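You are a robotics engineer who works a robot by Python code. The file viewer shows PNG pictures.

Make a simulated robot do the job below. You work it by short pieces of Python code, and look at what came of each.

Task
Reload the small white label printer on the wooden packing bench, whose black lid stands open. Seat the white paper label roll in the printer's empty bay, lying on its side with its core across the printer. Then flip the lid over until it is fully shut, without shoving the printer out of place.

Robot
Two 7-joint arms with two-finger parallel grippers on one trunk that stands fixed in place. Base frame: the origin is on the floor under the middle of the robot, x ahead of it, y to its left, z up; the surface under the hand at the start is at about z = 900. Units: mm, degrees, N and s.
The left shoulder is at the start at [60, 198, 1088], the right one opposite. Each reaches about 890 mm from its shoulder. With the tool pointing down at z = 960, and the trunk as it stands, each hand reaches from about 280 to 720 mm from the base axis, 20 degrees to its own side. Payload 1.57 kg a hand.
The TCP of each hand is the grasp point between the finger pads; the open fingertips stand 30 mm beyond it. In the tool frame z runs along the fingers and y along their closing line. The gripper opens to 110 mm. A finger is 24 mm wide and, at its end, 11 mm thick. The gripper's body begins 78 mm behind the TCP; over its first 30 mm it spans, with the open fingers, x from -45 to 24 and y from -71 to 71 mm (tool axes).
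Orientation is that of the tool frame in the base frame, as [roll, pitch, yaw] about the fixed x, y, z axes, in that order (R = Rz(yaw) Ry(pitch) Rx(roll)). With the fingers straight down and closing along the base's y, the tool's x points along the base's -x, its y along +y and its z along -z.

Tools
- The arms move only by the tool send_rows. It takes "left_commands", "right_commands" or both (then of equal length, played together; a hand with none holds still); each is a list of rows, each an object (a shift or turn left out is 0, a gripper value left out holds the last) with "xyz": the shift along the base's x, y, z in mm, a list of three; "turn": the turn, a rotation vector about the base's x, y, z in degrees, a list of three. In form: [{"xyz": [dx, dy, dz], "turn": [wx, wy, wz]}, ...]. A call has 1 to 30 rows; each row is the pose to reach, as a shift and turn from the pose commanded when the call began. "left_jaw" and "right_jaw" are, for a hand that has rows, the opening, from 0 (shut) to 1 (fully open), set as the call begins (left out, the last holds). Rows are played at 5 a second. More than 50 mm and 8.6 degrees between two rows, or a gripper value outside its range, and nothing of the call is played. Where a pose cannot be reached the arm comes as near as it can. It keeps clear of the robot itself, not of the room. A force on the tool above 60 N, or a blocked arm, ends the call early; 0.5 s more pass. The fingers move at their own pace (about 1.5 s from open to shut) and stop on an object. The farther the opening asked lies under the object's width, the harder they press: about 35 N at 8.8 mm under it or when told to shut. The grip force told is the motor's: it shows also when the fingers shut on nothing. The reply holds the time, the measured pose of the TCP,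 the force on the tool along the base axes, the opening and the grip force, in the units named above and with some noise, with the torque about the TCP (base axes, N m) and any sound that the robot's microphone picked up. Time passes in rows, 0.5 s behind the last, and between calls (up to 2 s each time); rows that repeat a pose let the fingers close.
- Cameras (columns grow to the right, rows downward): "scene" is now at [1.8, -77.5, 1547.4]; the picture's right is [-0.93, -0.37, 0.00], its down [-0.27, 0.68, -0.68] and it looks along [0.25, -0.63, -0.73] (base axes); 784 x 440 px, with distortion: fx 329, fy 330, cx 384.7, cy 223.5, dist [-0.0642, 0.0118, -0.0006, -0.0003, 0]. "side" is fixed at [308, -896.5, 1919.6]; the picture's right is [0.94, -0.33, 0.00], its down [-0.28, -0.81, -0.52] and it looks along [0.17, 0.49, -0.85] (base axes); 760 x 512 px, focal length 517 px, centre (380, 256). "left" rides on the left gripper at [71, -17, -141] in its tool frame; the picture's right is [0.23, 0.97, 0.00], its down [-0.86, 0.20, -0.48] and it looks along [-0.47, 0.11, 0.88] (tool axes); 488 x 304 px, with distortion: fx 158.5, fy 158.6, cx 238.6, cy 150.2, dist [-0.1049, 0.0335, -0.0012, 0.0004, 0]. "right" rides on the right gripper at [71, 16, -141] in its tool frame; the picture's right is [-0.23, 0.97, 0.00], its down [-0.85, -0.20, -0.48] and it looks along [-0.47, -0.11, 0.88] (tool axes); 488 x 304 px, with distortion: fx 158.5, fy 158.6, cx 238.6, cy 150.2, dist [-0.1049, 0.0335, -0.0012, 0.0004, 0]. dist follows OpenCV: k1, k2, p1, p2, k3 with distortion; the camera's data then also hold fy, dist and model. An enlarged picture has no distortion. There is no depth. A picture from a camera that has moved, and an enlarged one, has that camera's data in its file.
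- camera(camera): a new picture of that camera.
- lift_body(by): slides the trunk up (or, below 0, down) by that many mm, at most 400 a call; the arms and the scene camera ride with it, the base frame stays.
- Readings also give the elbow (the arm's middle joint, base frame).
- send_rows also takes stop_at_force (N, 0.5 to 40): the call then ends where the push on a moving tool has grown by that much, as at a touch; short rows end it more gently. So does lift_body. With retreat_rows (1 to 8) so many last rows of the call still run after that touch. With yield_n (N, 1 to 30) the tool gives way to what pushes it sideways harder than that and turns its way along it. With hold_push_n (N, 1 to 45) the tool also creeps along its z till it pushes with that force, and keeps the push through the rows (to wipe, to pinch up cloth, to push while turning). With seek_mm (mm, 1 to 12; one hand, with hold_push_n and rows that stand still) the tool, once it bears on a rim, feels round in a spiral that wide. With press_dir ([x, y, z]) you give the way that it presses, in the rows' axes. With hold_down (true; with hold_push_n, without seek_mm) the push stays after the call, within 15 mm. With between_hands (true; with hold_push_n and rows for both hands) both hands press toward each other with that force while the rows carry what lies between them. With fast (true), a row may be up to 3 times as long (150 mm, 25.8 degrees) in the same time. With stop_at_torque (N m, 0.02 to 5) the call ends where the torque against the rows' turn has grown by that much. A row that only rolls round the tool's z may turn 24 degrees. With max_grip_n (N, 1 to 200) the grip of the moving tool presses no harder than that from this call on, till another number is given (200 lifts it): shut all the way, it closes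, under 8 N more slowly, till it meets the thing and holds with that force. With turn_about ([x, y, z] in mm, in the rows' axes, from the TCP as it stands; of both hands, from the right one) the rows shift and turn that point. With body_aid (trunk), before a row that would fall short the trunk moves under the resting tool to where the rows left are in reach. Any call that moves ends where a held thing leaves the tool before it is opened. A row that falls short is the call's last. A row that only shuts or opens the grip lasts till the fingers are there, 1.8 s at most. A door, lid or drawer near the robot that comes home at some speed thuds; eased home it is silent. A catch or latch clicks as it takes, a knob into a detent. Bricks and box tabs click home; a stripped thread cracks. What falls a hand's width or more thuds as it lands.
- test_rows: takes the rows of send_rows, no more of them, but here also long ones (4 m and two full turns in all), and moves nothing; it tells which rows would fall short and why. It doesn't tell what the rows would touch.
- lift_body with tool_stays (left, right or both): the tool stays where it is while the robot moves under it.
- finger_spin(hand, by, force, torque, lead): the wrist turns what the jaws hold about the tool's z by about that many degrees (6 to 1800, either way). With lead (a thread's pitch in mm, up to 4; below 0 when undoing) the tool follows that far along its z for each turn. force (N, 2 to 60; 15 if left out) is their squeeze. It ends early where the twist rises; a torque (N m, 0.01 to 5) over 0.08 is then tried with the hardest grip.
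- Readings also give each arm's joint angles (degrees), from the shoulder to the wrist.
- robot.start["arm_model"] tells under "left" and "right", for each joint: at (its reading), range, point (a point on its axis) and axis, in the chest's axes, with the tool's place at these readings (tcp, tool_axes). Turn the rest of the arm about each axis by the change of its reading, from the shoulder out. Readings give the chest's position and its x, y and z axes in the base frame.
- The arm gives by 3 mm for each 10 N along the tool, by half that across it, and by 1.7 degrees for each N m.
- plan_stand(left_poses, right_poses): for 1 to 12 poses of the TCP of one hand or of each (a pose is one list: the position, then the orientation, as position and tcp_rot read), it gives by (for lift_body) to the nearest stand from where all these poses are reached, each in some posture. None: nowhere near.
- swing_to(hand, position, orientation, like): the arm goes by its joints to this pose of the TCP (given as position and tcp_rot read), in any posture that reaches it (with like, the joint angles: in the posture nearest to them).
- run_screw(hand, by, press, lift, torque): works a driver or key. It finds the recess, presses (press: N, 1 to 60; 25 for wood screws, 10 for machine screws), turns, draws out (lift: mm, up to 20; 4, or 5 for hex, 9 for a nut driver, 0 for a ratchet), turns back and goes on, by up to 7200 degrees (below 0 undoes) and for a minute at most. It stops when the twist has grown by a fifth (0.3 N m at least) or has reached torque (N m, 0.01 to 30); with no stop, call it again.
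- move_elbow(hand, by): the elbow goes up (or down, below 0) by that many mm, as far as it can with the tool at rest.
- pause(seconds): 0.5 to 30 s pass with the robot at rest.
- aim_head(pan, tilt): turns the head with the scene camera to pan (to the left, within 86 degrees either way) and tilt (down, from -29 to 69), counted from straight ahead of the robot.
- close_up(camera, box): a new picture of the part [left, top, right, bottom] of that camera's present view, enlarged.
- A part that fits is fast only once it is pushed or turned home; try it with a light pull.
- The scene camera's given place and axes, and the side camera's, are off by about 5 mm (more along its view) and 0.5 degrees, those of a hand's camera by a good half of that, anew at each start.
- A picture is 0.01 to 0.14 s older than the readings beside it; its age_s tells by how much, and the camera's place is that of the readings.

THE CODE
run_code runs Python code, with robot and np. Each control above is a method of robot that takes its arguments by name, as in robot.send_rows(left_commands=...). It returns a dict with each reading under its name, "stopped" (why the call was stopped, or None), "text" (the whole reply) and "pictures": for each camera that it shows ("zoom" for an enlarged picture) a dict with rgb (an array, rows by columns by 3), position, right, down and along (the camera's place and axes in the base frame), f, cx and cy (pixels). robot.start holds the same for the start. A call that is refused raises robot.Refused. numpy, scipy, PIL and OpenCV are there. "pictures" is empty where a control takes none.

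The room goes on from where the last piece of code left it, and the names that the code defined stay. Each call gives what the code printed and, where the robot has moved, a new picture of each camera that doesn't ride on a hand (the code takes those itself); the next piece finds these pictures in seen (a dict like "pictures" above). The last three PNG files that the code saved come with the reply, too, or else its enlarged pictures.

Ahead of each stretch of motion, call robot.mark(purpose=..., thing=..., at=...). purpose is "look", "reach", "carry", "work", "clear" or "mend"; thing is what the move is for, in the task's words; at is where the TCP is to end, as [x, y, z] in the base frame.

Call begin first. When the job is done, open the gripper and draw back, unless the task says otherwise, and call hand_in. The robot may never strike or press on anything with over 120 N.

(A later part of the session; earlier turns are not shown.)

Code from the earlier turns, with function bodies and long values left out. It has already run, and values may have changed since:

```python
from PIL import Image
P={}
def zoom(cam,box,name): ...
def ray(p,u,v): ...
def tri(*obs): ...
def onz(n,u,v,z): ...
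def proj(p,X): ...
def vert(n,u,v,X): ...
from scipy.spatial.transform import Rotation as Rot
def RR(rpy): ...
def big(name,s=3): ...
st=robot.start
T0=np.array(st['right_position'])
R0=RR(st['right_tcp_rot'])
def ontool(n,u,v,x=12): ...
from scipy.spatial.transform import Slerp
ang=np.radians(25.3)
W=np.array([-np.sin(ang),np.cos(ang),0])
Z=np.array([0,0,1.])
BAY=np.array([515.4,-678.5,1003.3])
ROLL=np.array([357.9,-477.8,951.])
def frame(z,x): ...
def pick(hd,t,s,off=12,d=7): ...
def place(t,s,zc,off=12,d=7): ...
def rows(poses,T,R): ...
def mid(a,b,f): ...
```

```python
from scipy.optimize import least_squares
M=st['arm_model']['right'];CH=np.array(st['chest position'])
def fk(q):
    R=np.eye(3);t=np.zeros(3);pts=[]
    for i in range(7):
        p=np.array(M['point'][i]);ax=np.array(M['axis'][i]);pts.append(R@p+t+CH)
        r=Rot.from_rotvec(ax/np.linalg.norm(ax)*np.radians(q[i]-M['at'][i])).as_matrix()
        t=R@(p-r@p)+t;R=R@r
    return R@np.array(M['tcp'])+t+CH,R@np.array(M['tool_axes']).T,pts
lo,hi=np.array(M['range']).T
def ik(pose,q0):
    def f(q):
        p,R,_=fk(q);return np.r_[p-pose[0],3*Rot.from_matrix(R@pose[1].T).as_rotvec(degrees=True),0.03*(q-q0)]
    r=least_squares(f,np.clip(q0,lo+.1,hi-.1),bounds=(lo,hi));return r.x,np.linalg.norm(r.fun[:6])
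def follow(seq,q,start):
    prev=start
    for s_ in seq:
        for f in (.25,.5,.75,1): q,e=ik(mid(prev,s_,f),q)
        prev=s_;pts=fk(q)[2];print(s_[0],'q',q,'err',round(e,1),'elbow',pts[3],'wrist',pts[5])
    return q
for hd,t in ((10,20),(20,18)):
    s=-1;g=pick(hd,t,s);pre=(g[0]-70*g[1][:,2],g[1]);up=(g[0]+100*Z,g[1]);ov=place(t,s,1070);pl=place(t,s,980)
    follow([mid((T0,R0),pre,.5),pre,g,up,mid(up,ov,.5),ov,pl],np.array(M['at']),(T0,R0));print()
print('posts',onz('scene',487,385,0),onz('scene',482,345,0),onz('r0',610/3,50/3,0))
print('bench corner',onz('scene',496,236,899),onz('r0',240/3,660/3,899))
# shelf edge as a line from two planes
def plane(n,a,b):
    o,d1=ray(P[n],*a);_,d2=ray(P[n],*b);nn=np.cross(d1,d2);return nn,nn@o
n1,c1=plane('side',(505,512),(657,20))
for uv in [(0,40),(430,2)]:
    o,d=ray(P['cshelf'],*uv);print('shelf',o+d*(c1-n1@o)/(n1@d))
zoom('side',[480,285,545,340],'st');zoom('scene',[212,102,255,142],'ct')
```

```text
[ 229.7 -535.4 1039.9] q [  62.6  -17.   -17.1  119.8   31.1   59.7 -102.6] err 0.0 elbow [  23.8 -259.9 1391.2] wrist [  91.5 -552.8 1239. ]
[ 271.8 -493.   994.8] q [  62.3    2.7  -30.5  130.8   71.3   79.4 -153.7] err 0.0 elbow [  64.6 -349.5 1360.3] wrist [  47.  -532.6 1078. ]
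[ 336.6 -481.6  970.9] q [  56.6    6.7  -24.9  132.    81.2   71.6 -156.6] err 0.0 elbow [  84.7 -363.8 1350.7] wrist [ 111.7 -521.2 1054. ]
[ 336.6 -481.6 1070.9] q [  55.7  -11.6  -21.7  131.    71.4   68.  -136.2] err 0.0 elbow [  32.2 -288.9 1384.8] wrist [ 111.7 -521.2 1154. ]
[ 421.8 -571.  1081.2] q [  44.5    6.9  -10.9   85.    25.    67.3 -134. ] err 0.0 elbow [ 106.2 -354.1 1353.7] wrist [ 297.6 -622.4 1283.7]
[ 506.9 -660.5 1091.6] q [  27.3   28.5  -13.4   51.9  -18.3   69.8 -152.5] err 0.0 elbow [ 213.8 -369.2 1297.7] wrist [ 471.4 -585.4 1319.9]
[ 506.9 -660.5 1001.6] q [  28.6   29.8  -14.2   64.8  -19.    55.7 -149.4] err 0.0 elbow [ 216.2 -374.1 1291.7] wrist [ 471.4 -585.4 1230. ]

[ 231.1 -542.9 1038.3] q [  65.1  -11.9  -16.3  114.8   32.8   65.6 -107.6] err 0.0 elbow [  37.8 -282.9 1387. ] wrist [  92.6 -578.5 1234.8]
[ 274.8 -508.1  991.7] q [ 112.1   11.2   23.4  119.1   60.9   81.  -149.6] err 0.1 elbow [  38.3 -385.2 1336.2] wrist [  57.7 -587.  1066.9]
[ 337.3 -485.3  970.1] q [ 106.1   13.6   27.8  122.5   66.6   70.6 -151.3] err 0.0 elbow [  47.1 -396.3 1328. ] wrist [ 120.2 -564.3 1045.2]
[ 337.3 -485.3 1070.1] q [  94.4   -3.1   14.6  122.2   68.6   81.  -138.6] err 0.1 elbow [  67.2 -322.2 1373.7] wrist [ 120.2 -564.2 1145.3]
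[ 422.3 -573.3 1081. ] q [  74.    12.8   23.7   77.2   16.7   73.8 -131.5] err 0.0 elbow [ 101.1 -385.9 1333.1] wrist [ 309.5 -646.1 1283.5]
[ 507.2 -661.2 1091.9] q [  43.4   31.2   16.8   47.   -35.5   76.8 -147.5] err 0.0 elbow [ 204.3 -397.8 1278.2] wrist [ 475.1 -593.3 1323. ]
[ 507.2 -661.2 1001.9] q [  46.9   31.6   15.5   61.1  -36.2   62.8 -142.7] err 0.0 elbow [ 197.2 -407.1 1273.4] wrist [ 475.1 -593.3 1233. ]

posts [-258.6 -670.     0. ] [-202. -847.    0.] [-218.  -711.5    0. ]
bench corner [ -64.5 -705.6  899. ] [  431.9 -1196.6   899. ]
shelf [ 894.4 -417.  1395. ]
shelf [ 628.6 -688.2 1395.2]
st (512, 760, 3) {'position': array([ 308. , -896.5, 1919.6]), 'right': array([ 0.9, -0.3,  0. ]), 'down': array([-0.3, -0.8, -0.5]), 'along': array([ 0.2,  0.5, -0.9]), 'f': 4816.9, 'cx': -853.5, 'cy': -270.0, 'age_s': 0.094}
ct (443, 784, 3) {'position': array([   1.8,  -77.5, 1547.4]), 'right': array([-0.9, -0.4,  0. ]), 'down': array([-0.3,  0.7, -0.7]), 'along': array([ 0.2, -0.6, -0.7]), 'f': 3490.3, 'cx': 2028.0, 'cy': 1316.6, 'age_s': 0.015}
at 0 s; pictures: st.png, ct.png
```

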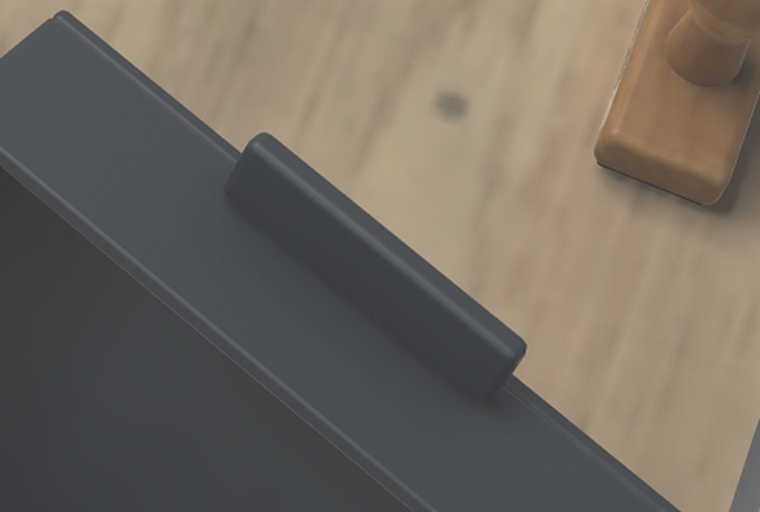

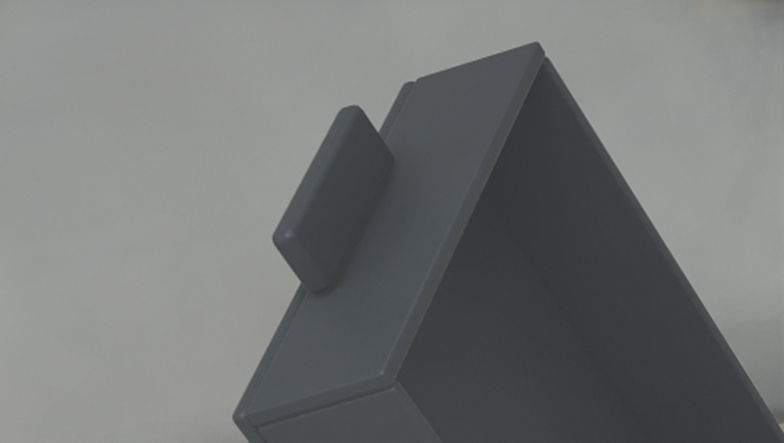

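```python
from scipy.interpolate import CubicSpline
from scipy.spatial.transform import RotationSpline
CUR=[T0.copy(),RR([180,0,180])]   # commanded pose, tracked by me
def path(keys,vmax=30,wmax=7.,ease=(True,True),start=None,nmin=2):
    ks=[tuple(CUR) if start is None else start]+list(keys)
    d=[max(np.linalg.norm(b[0]-a[0])/vmax,np.degrees(Rot.from_matrix(b[1]@a[1].T).magnitude())/wmax,1e-3) for a,b in zip(ks,ks[1:])]
    s=np.r_[0,np.cumsum(d)]
    cs=CubicSpline(s,[k[0] for k in ks],bc_type='natural');rs=RotationSpline(s,Rot.from_matrix([k[1] for k in ks]))
    n=nmin
    while True:
        w=np.ones(n)
        if ease[0]: w=np.minimum(w,(np.arange(n)+1)/3)
        if ease[1]: w=np.minimum(w,(np.arange(n)[::-1]+1)/3)
        if w.sum()>=s[-1]: break
        n+=1
    u=np.cumsum(w)/w.sum()*s[-1]
    return [(cs(x),rs(x).as_matrix()) for x in u]
def show(r):
    print({k:r[k] for k in r if k.startswith('right') or k in('stopped','time_s','chest position')})
    for l in r['text'].split('\n'):
        if not l.startswith(('left_','right_','chest','head','trunk','time')): print('  >',l)
def go(poses,**kw):
    global last
    r=robot.send_rows(right_commands=rows(poses,*CUR),**kw);last=r
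    if r['stopped']: CUR[0]=np.array(r['right_position']);CUR[1]=RR(r['right_tcp_rot'])
    else: CUR[0],CUR[1]=poses[-1][0].copy(),poses[-1][1].copy()
    show(r);print('aim',poses[-1][0],'err',np.array(r['right_position'])-poses[-1][0],Rot.from_matrix(RR(r['right_tcp_rot'])@poses[-1][1].T).as_rotvec(degrees=True))
    return r
def boxpts(x,y,z,s=5):
    g=[np.linspace(a,b,max(2,int(abs(b-a)/s)+1)) for a,b in (x,y,z)]
    return np.array(np.meshgrid(*g)).reshape(3,-1).T
def hand(gap):
    h=gap/2;o={}
    for sg,n in((1,'f+'),(-1,'f-')):
        o[n]=np.r_[boxpts((-12,12),(sg*h,sg*(h+11)),(-5,30),3),boxpts((-12,12),(sg*h,sg*(h+15)),(-78,-5),4)]
    o['body']=boxpts((-45,24),(-71,71),(-150,-78),8);o['cam']=boxpts((45,105),(-12,44),(-175,-125),8)
    o['wrist']=boxpts((-50,50),(-50,50),(-290,-150),12)
    return o
HD,TT=8,20
G=pick(HD,TT,-1);PRE=(G[0]-58*G[1][:,2],G[1])
m=mid(tuple(CUR),PRE,.55);m=(m[0]+np.array([-3,14,0]),m[1])
pp=path([m,PRE]);print(len(pp))
H=hand(110)
for p,R in pp+[mid(PRE,G,.5),G]:
    o={}
    for k,v in H.items():
        X=v@R.T+p;dr=np.linalg.norm(X[:,:2]-ROLL[:2],axis=1)-46;dz=X[:,2]-1003
        o[k]=(round(np.hypot(np.maximum(dr,0),np.maximum(dz,0)).min()),round(X[:,2].min()))
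    print(p,o)
print(robot.test_rows(right_commands=rows(pp+[G],*CUR))['text'])
for k,(a,b) in {'near tip':((262,139),(284,234)),'far tip':((520,348),(352,108)),'near root':((226,189),(326,292)),'far root':((490,401),(394,160))}.items(): print(k,tri(('st',*a),('ct',*b)))
```

```text
13
[ 190.1 -573.8 1082. ] {'f+': (122, 1052), 'f-': (177, 1051), 'body': (179, 1159), 'cam': (269, 1203), 'wrist': (246, 1230)}
[ 195.3 -566.  1076.3] {'f+': (113, 1046), 'f-': (165, 1045), 'body': (177, 1151), 'cam': (264, 1189), 'wrist': (245, 1220)}
[ 203.2 -554.4 1067.8] {'f+': (100, 1037), 'f-': (147, 1035), 'body': (173, 1138), 'cam': (255, 1166), 'wrist': (243, 1202)}
[ 211.2 -543.3 1059.2] {'f+': (88, 1028), 'f-': (129, 1026), 'body': (169, 1124), 'cam': (246, 1143), 'wrist': (240, 1184)}
[ 219.4 -532.8 1050.6] {'f+': (76, 1020), 'f-': (113, 1017), 'body': (164, 1109), 'cam': (237, 1118), 'wrist': (235, 1164)}
[ 227.7 -523.3 1042.1] {'f+': (66, 1011), 'f-': (97, 1009), 'body': (158, 1094), 'cam': (227, 1093), 'wrist': (230, 1142)}
[ 236.3 -515.  1033.5] {'f+': (56, 1004), 'f-': (82, 1001), 'body': (151, 1078), 'cam': (216, 1067), 'wrist': (223, 1119)}
[ 245.2 -508.  1025. ] {'f+': (47, 996), 'f-': (68, 994), 'body': (142, 1062), 'cam': (205, 1040), 'wrist': (214, 1096)}
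[ 254.3 -502.1 1016.4] {'f+': (40, 989), 'f-': (55, 987), 'body': (133, 1046), 'cam': (194, 1013), 'wrist': (205, 1071)}
[ 263.6 -497.1 1007.8] {'f+': (33, 982), 'f-': (44, 981), 'body': (123, 1029), 'cam': (183, 987), 'wrist': (195, 1046)}
[ 273.  -492.6  999.3] {'f+': (28, 976), 'f-': (34, 975), 'body': (112, 1012), 'cam': (172, 961), 'wrist': (184, 1021)}
[ 279.4 -489.8  993.6] {'f+': (26, 971), 'f-': (27, 971), 'body': (105, 1001), 'cam': (166, 943), 'wrist': (177, 1004)}
[ 282.5 -488.4  990.7] {'f+': (24, 969), 'f-': (24, 969), 'body': (102, 995), 'cam': (163, 935), 'wrist': (174, 995)}
[ 309.5 -484.6  980.8] {'f+': (11, 959), 'f-': (11, 959), 'body': (73, 985), 'cam': (136, 925), 'wrist': (145, 985)}
[ 336.5 -480.8  970.9] {'f+': (9, 949), 'f-': (9, 949), 'body': (44, 975), 'cam': (109, 915), 'wrist': (116, 975)}
every row is in reach
near tip (array([ 626.2, -594.8, 1140.7]), [0.4, 0.4])
far tip (array([ 650.8, -646.8, 1140.5]), [0.5, 0.5])
near root (array([ 621.6, -596.1, 1126.4]), [0.1, 0.1])
far root (array([ 647. , -649.8, 1126.6]), [0.6, 0.6])
at 0 s; pictures: scene, side
```

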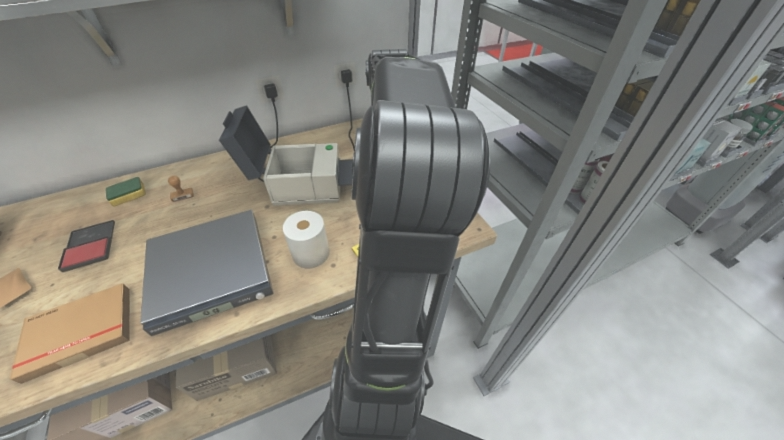

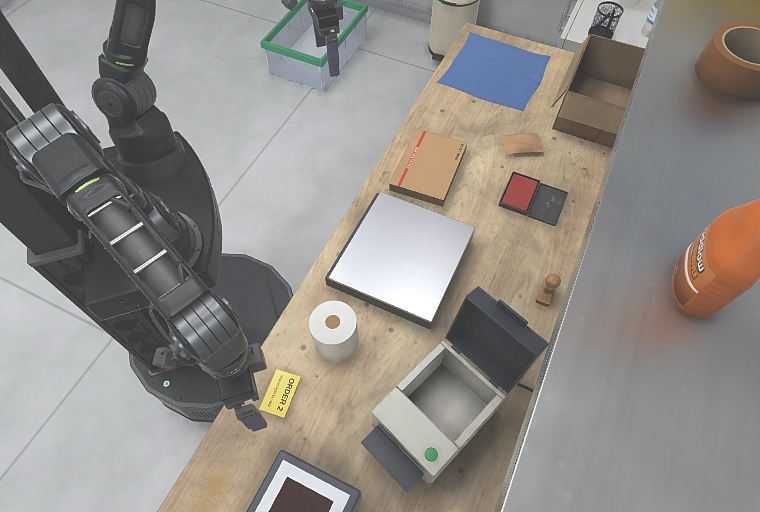

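```python
robot.mark(purpose='reach',thing='white paper label roll',at=[float(v) for v in G[0]])
r=go(pp)
def snap(cam,name,s=2):
    p=robot.camera(camera=cam)['pictures'][cam];P[name]=p;big(name,s);return p
snap('right','r1',3)
zoom('side',[120,260,390,440],'s1');big('s1',2)
TL=np.array(st['left_position']);RL=RR(st['left_tcp_rot'])
for uv in [(85,12),(152,63)]:
    o,d=ray(P['lg'],*uv);o=RL.T@(o-TL);d=RL.T@d
    print([o+d*(y-o[1])/d[1] for y in(-40,0)])
```

```text
{'stopped': None, 'time_s': 3.6, 'right_position': [279.7, -487.3, 991.9], 'right_tcp_rot': [179.3, 69.8, -172.9], 'right_ft_force': [0.1, -1.0, -0.8], 'right_torque': [0.01, 0.0, 0.01], 'right_finger_gap': 110.0, 'right_grip_force': 0.0, 'right_joint angles': [49.1, 1.3, -42.3, 133.7, 73.9, 76.8, -154.3], 'right_elbow': [65.5, -339.2, 1362.3], "right joints allow a turn about the tool's z of": [320.0, -10.0], 'chest position': [0.9, -1.1, 1088.9]}
  > right joints allow a turn about the tool's z of: [320.0, -10.0]
aim [ 282.5 -488.4  990.7] err [-2.8  1.1  1.2] [ 0.2  0.2 -0.2]
s1 (512, 760, 3) {'position': array([ 308. , -896.5, 1919.6]), 'right': array([ 0.9, -0.3,  0. ]), 'down': array([-0.3, -0.8, -0.5]), 'along': array([ 0.2,  0.5, -0.9]), 'f': 1456.5, 'cx': 731.9, 'cy': -8.6, 'age_s': 0.083}
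[array([  96.3,  -40. , -173.4]), array([  90.9,    0. , -148.3])]
[array([  75.5,  -40. , -149.3]), array([  69.3,    0. , -123.3])]
at 4 s; pictures: scene, side, r1.png, s1.png
```

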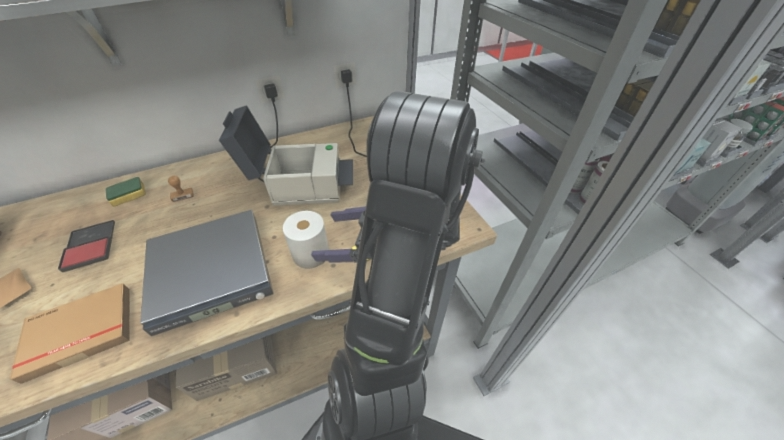

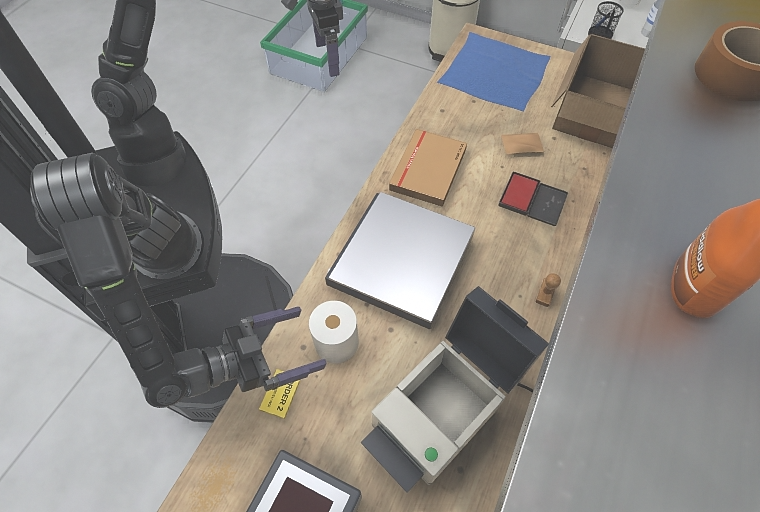

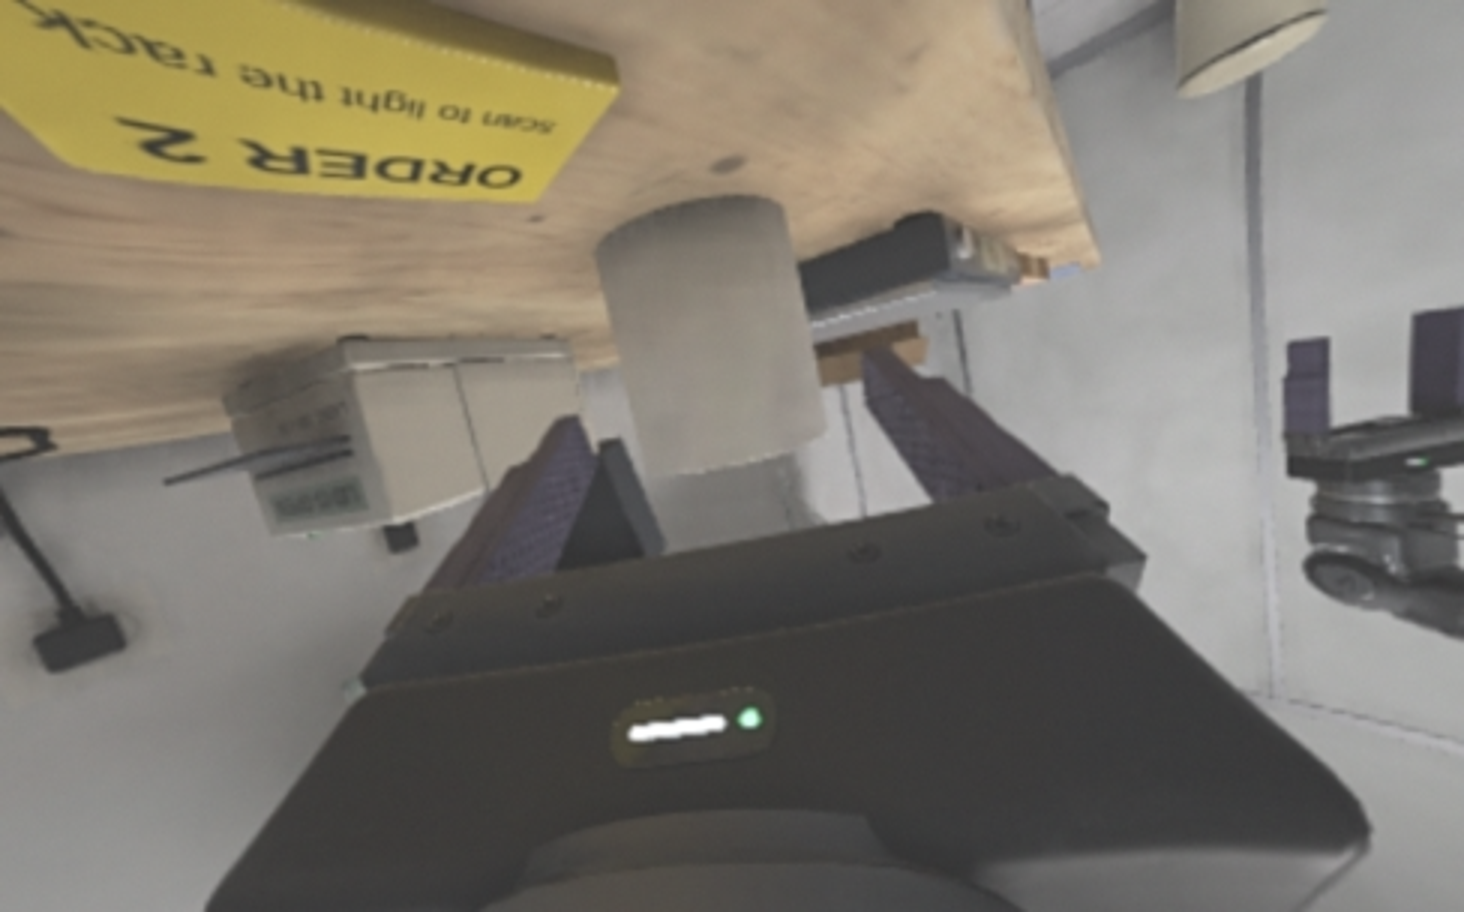

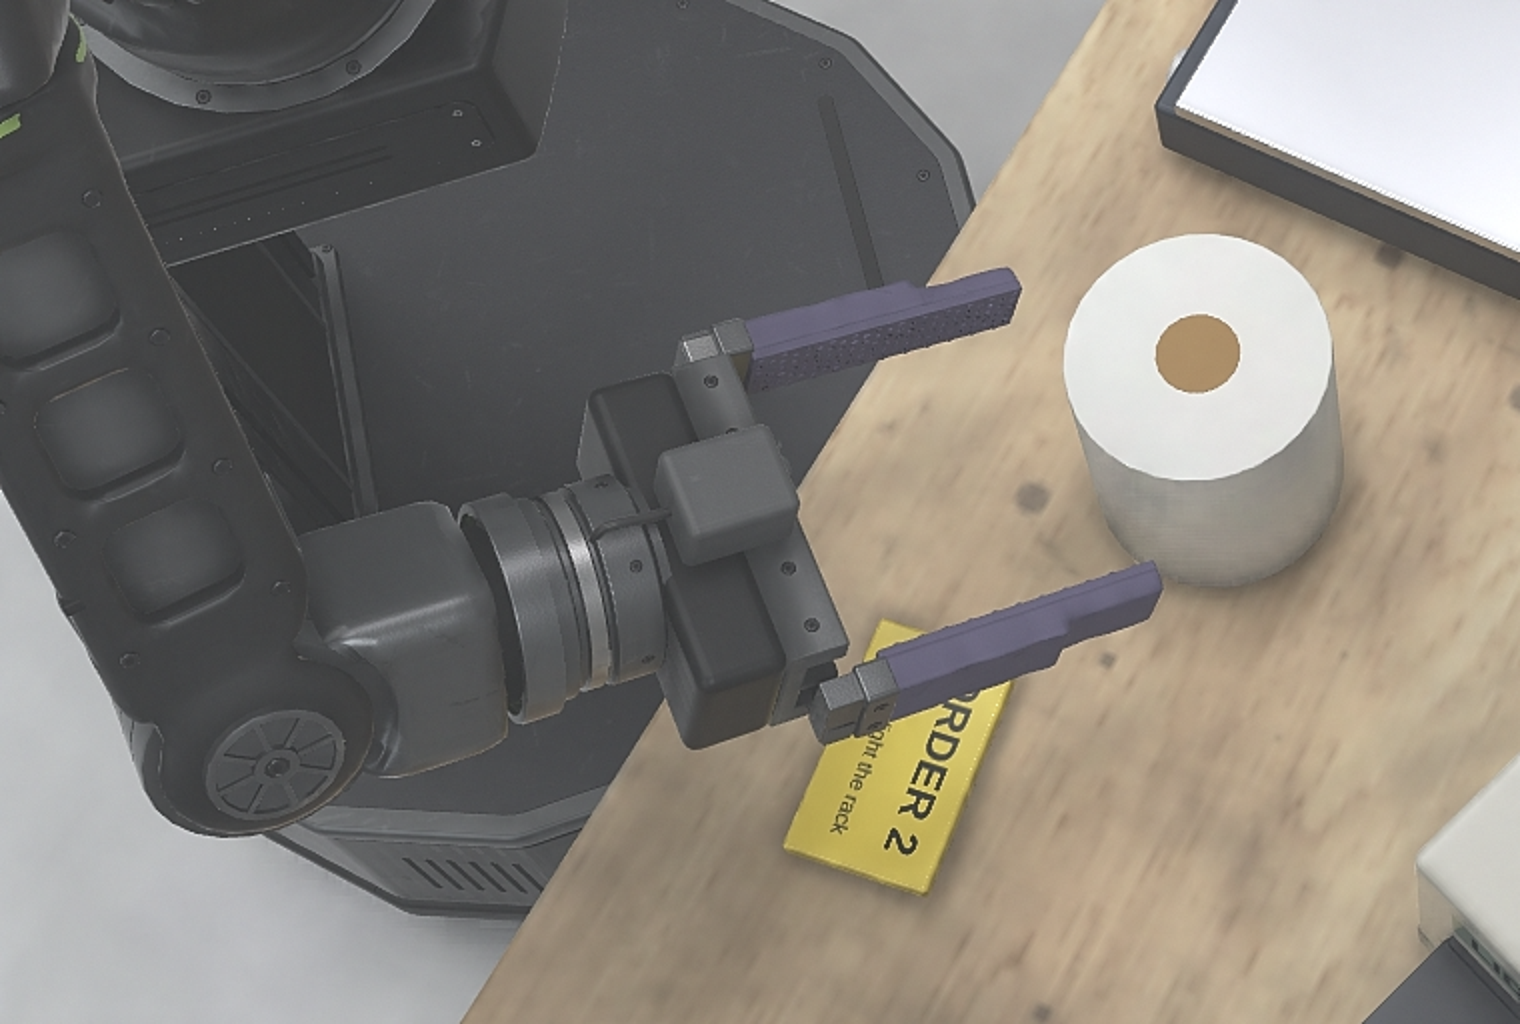

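```python
r=robot.camera(camera='right');print(r['text'])
print(r.keys())
zoom('side',[255,295,365,390],'s2');big('s2',2)
zoom('scene',[278,200,378,272],'c2');big('c2',2)
zoom('right',[170,55,320,175],'r2');big('r2',3)
```

```text
taken
dict_keys(['stopped', 'text', 'taken', 'pictures'])
s2 (512, 760, 3) {'position': array([ 308. , -896.5, 1919.6]), 'right': array([ 0.9, -0.3,  0. ]), 'down': array([-0.3, -0.8, -0.5]), 'along': array([ 0.2,  0.5, -0.9]), 'f': 2788.7, 'cx': 757.3, 'cy': -210.2, 'age_s': 0.083}
c2 (443, 784, 3) {'position': array([   1.6,  -77.4, 1547.4]), 'right': array([-0.9, -0.4,  0. ]), 'down': array([-0.3,  0.7, -0.7]), 'along': array([ 0.3, -0.6, -0.7]), 'f': 2016.4, 'cx': 742.0, 'cy': 144.3, 'age_s': 0.037}
r2 (308, 488, 3) {'position': array([ 122.9, -492.5,  971.9]), 'right': array([-0.1,  1. ,  0.2]), 'down': array([-0.1, -0.2,  1. ]), 'along': array([1. , 0. , 0.1]), 'f': 387.7, 'cx': 227.0, 'cy': 245.7, 'age_s': 0.013}
at 4 s; pictures: s2.png, c2.png, r2.png
```

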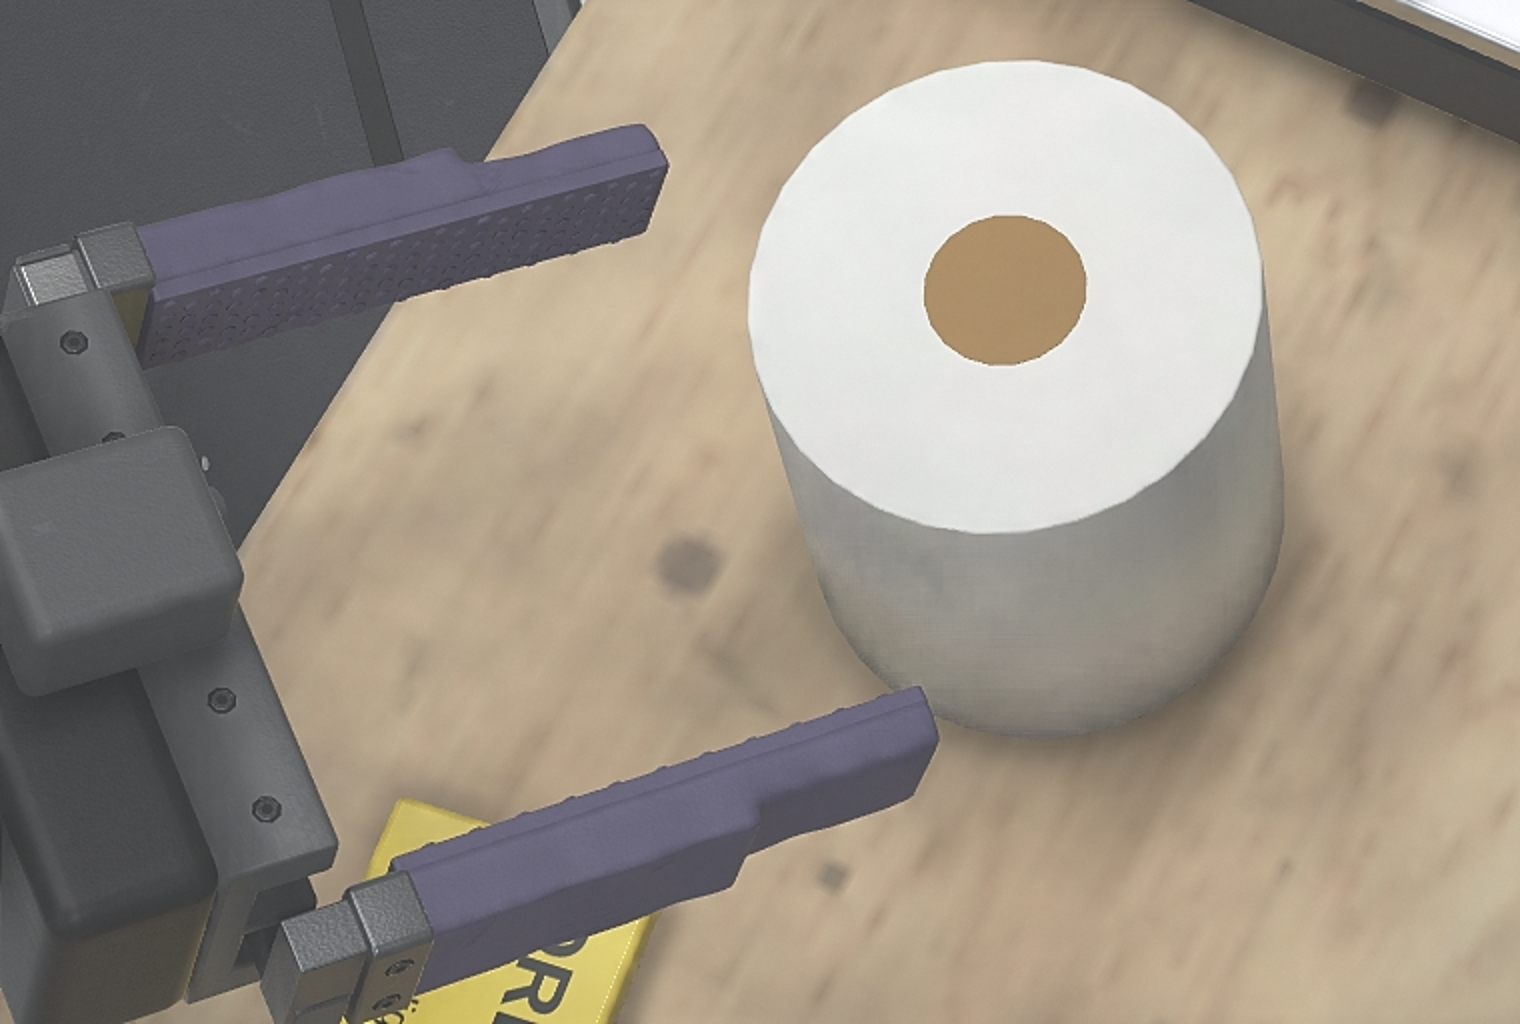

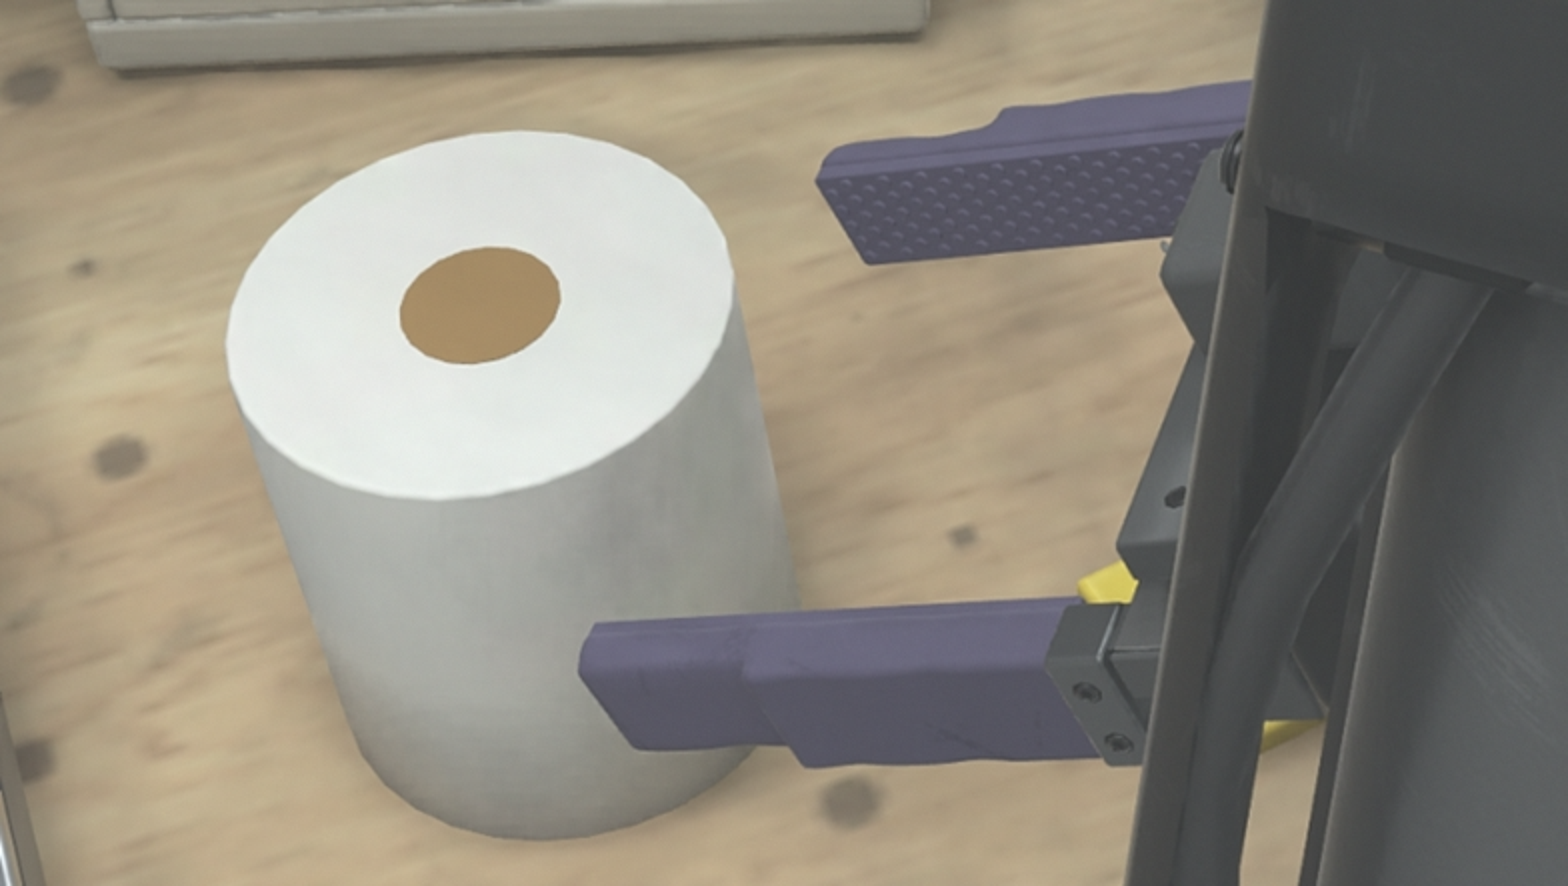

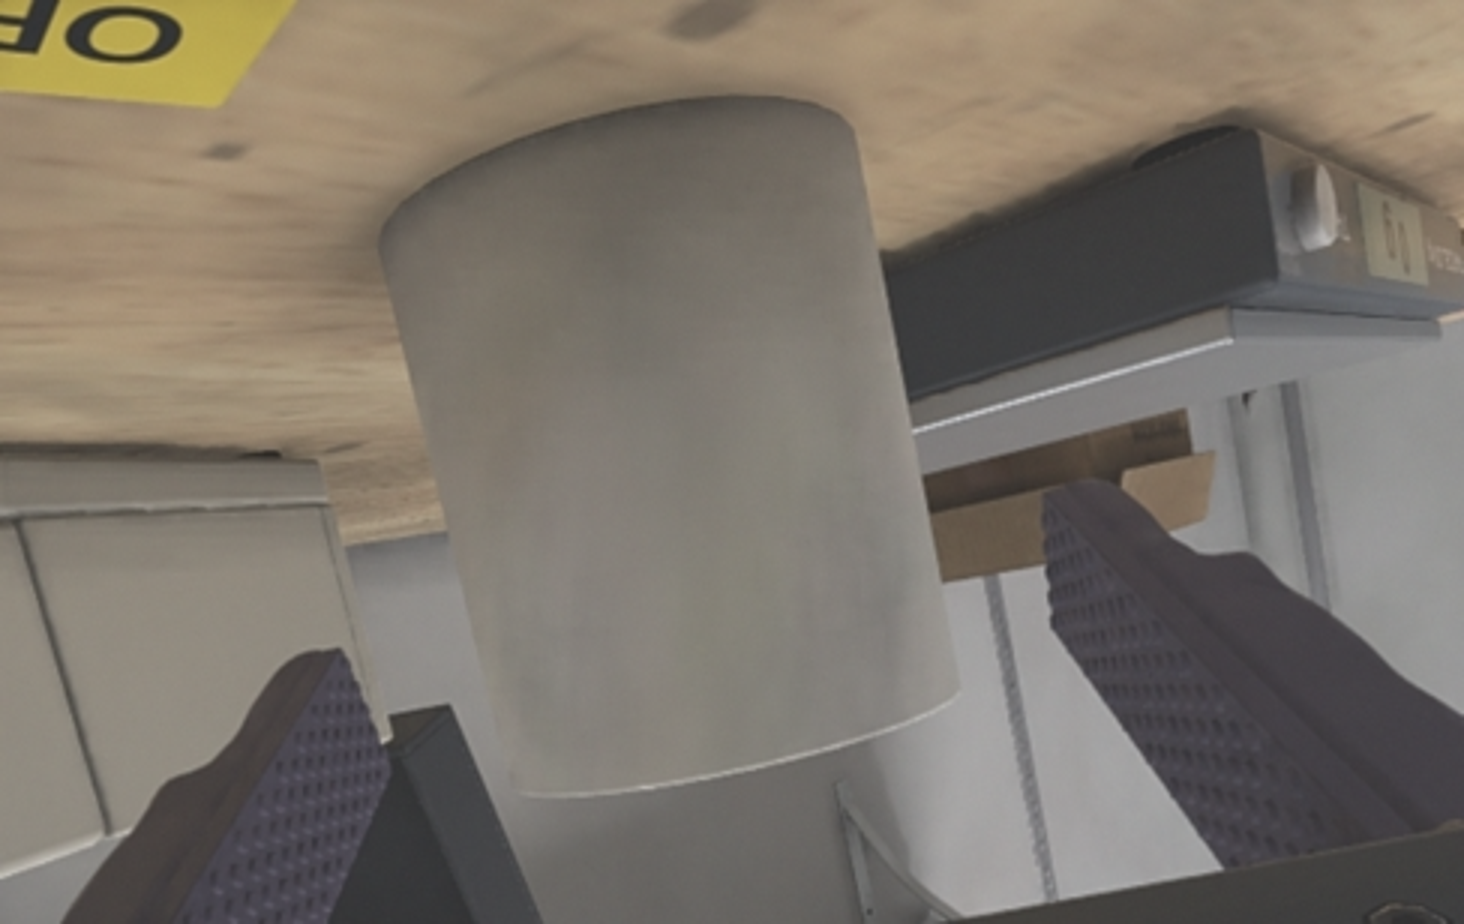

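```python
T1=np.array(last['right_position']);R1=RR(last['right_tcp_rot'])
tp=tri(('s2',668/2,161/2),('c2',594/2,623/2));tm=tri(('s2',921/2,686/2),('c2',815/2,181/2))
rc=tri(('s2',1005/2,290/2),('c2',480/2,305/2))
print(tp,R1.T@(tp[0]-T1));print(tm,R1.T@(tm[0]-T1));print(rc)
print('3cam',tri(('s2',668/2,161/2),('c2',594/2,623/2),('r2',1052/3,622/3)),tri(('s2',921/2,686/2),('c2',815/2,181/2),('r2',390/3,772/3)))
print('low+',R1.T@(tri(('s2',645/2,231/2),('r2',1044/3,492/3))[0]-T1),'low-',R1.T@(tri(('c2',866/2,264/2),('r2',342/3,649/3))[0]-T1))
sp_=tri(('s2',452/2,149/2),('c2',745/2,672/2));print('step',R1.T@(sp_[0]-T1))
sp_=tri(('s2',757/2,812/2),('c2',1003/2,108/2));print('step',R1.T@(sp_[0]-T1))
# roll from hand camera silhouettes
az=[]
for uv in [(385,275),(440,505),(865,175),(950,640)]:
    o,d=ray(P['r2'],uv[0]/3,uv[1]/3);az.append(np.arctan2(d[1],d[0]))
a1,a2=np.mean(az[:2]),np.mean(az[2:]);D=46/np.sin(abs(a2-a1)/2);am=(a1+a2)/2
print(np.degrees(az),o[:2]+D*np.array([np.cos(am),np.sin(am)]))
print('cam in tool',R1.T@(P['r2']['position']-T1),R0.T@(P['r0']['position']-T0))
print('knots',tri(('s2',689/2,566/2),('c2',852/2,800/2)),tri(('s2',689/2,566/2),('c2',852/2,800/2),('r2',712/3,15/3)),onz('r2',712/3,15/3,900),onz('r2',224/3,151/3,900))
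```

```text
(array([ 307.3, -427.6,  991.9]), [0.4, 0.4]) [-12.   55.5  33.3]
(array([ 323.2, -539.1,  990.6]), [0.3, 0.3]) [-11.5 -57.2  34.3]
(array([ 357.9, -477.7, 1003.2]), [0.2, 0.2])
3cam (array([ 307. , -426.9,  992.2]), [0.9, 0.6, 1.1]) (array([ 322.8, -538.5,  992.7]), [1.4, 1.1, 1.4])
low+ [10.1 56.3 33.1] low- [  9.5 -55.   32. ]
step [-12.6  68.7  -4.1]
step [-13.6 -70.7  -3.7]
[-7.3 -7.4 15.4 15.2] [ 357.  -476.2]
cam in tool [  72.7   15.9 -139.5] [  71.    15.8 -139.2]
knots (array([ 288.8, -465.9,  899.3]), [0.6, 0.6]) (array([ 288.5, -464.9,  900.4]), [1.4, 1.0, 1.7]) [ 290.3 -462.9  900. ] [ 299.9 -533.   900. ]
at 4 s; pictures: none, as the robot has not moved
```

```python
G=(CUR[0]+np.array([53.5,7.5,-20]),CUR[1])
r=go(path([G],vmax=20))
zoom('side',[280,295,390,390],'s3');big('s3',2)
zoom('scene',[262,200,362,272],'c3');big('c3',2)
```

```text
{'stopped': None, 'time_s': 5.0, 'right_position': [336.7, -479.2, 971.6], 'right_tcp_rot': [-179.7, 69.9, -171.7], 'right_ft_force': [0.5, 0.3, -0.4], 'right_torque': [0.0, 0.02, 0.0], 'right_finger_gap': 110.0, 'right_grip_force': 0.1, 'right_joint angles': [44.4, 5.5, -37.5, 134.2, 83.3, 71.4, -157.3], 'right_elbow': [88.6, -353.8, 1353.5], "right joints allow a turn about the tool's z of": [330.0, -10.0], 'chest position': [1.1, -1.2, 1088.9]}
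  > right joints allow a turn about the tool's z of: [330.0, -10.0]
aim [ 336.  -480.9  970.7] err [0.7 1.7 0.9] [-0.1  0.1  0. ]
s3 (512, 760, 3) {'position': array([ 308. , -896.5, 1919.6]), 'right': array([ 0.9, -0.3,  0. ]), 'down': array([-0.3, -0.8, -0.5]), 'along': array([ 0.2,  0.5, -0.9]), 'f': 2788.7, 'cx': 622.5, 'cy': -210.2, 'age_s': 0.046}
c3 (443, 784, 3) {'position': array([   1.9,  -77.6, 1547.4]), 'right': array([-0.9, -0.4,  0. ]), 'down': array([-0.3,  0.7, -0.7]), 'along': array([ 0.2, -0.6, -0.7]), 'f': 2013.8, 'cx': 840.6, 'cy': 144.2, 'age_s': 0.033}
at 5 s; pictures: scene, side, s3.png, c3.png
```

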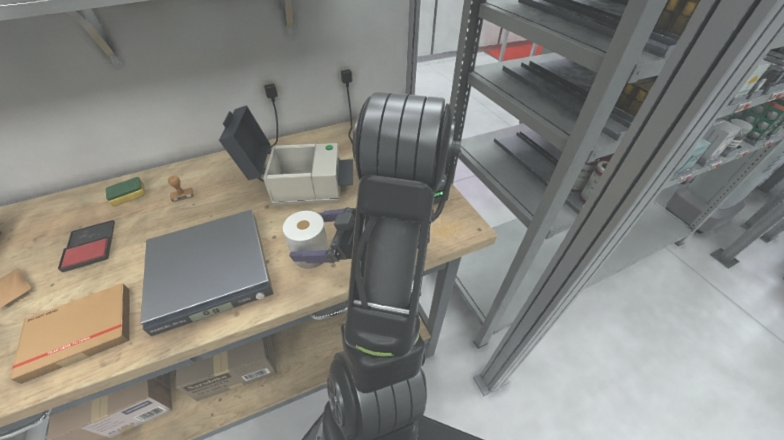

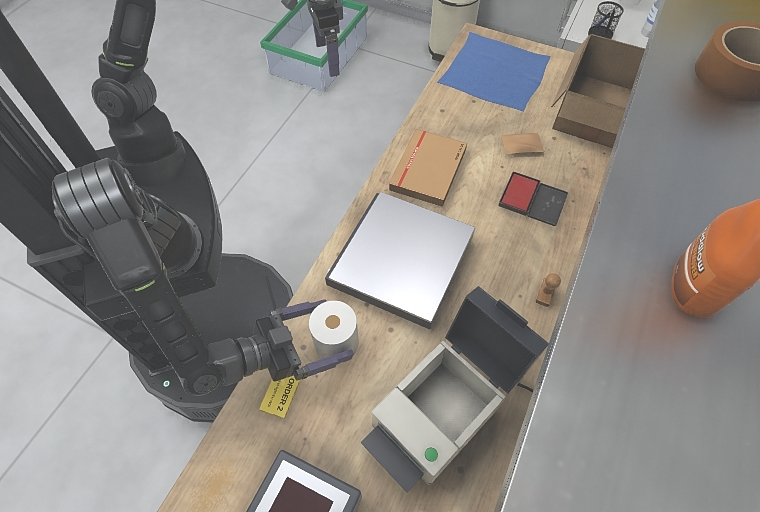

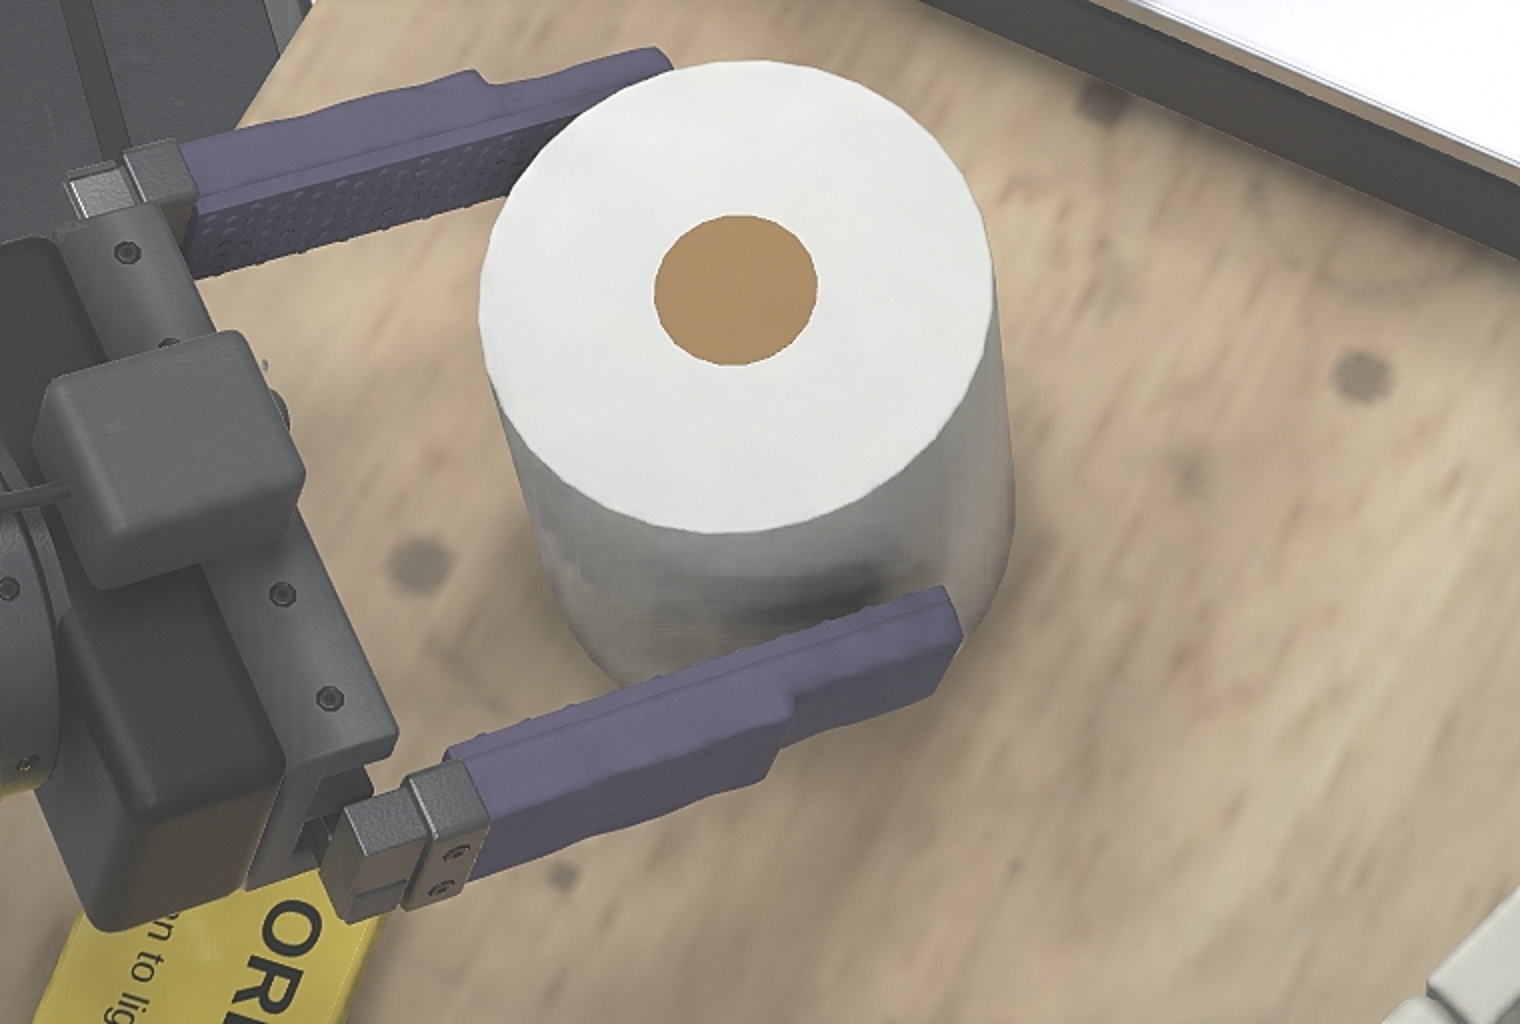

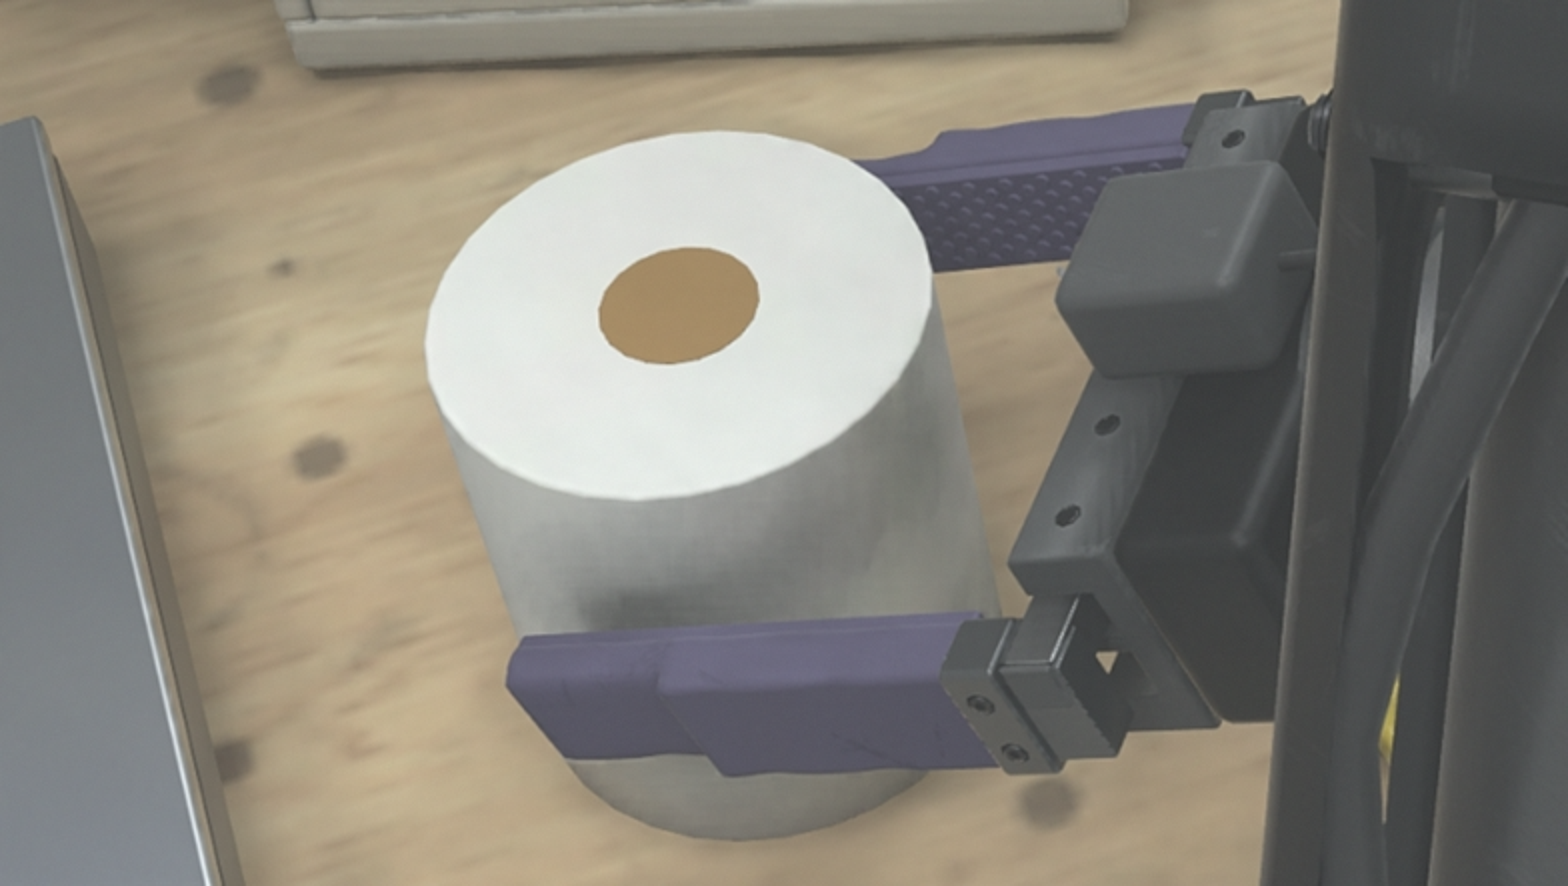

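```python
T2=np.array(last['right_position']);R2=RR(last['right_tcp_rot'])
s1=tri(('s3',474/2,70/2),('c3',662/2,683/2));s2=tri(('s3',792/2,706/2),('c3',938/2,132/2))
print(s1,s2,R2.T@(s1[0]-T2),R2.T@(s2[0]-T2))
h=np.array([np.cos(np.radians(HD)),np.sin(np.radians(HD)),0])
a=onz('s3',944/2,586/2,971);b=onz('c3',524/2,636/2,971.5)
print(a,b,(a-ROLL)@h,(b-ROLL)@h,((a+b)/2-ROLL)@R2[:,1],R2.T@((a+b)/2-T2))
```

```text
(array([ 325.2, -411.2,  985.9]), [0.6, 0.6]) (array([ 345.6, -549.1,  986.5]), [0.2, 0.2]) [-12.9  68.9  -6.8] [-13.6 -70.5  -6. ]
[ 378.7 -530.7  971. ] [ 361.6 -420.   971.5] 13.186418029520889 11.75200908734147 0.686235680861551 [-11.2  -0.8  31.7]
at 5 s; pictures: none, as the robot has not moved
```

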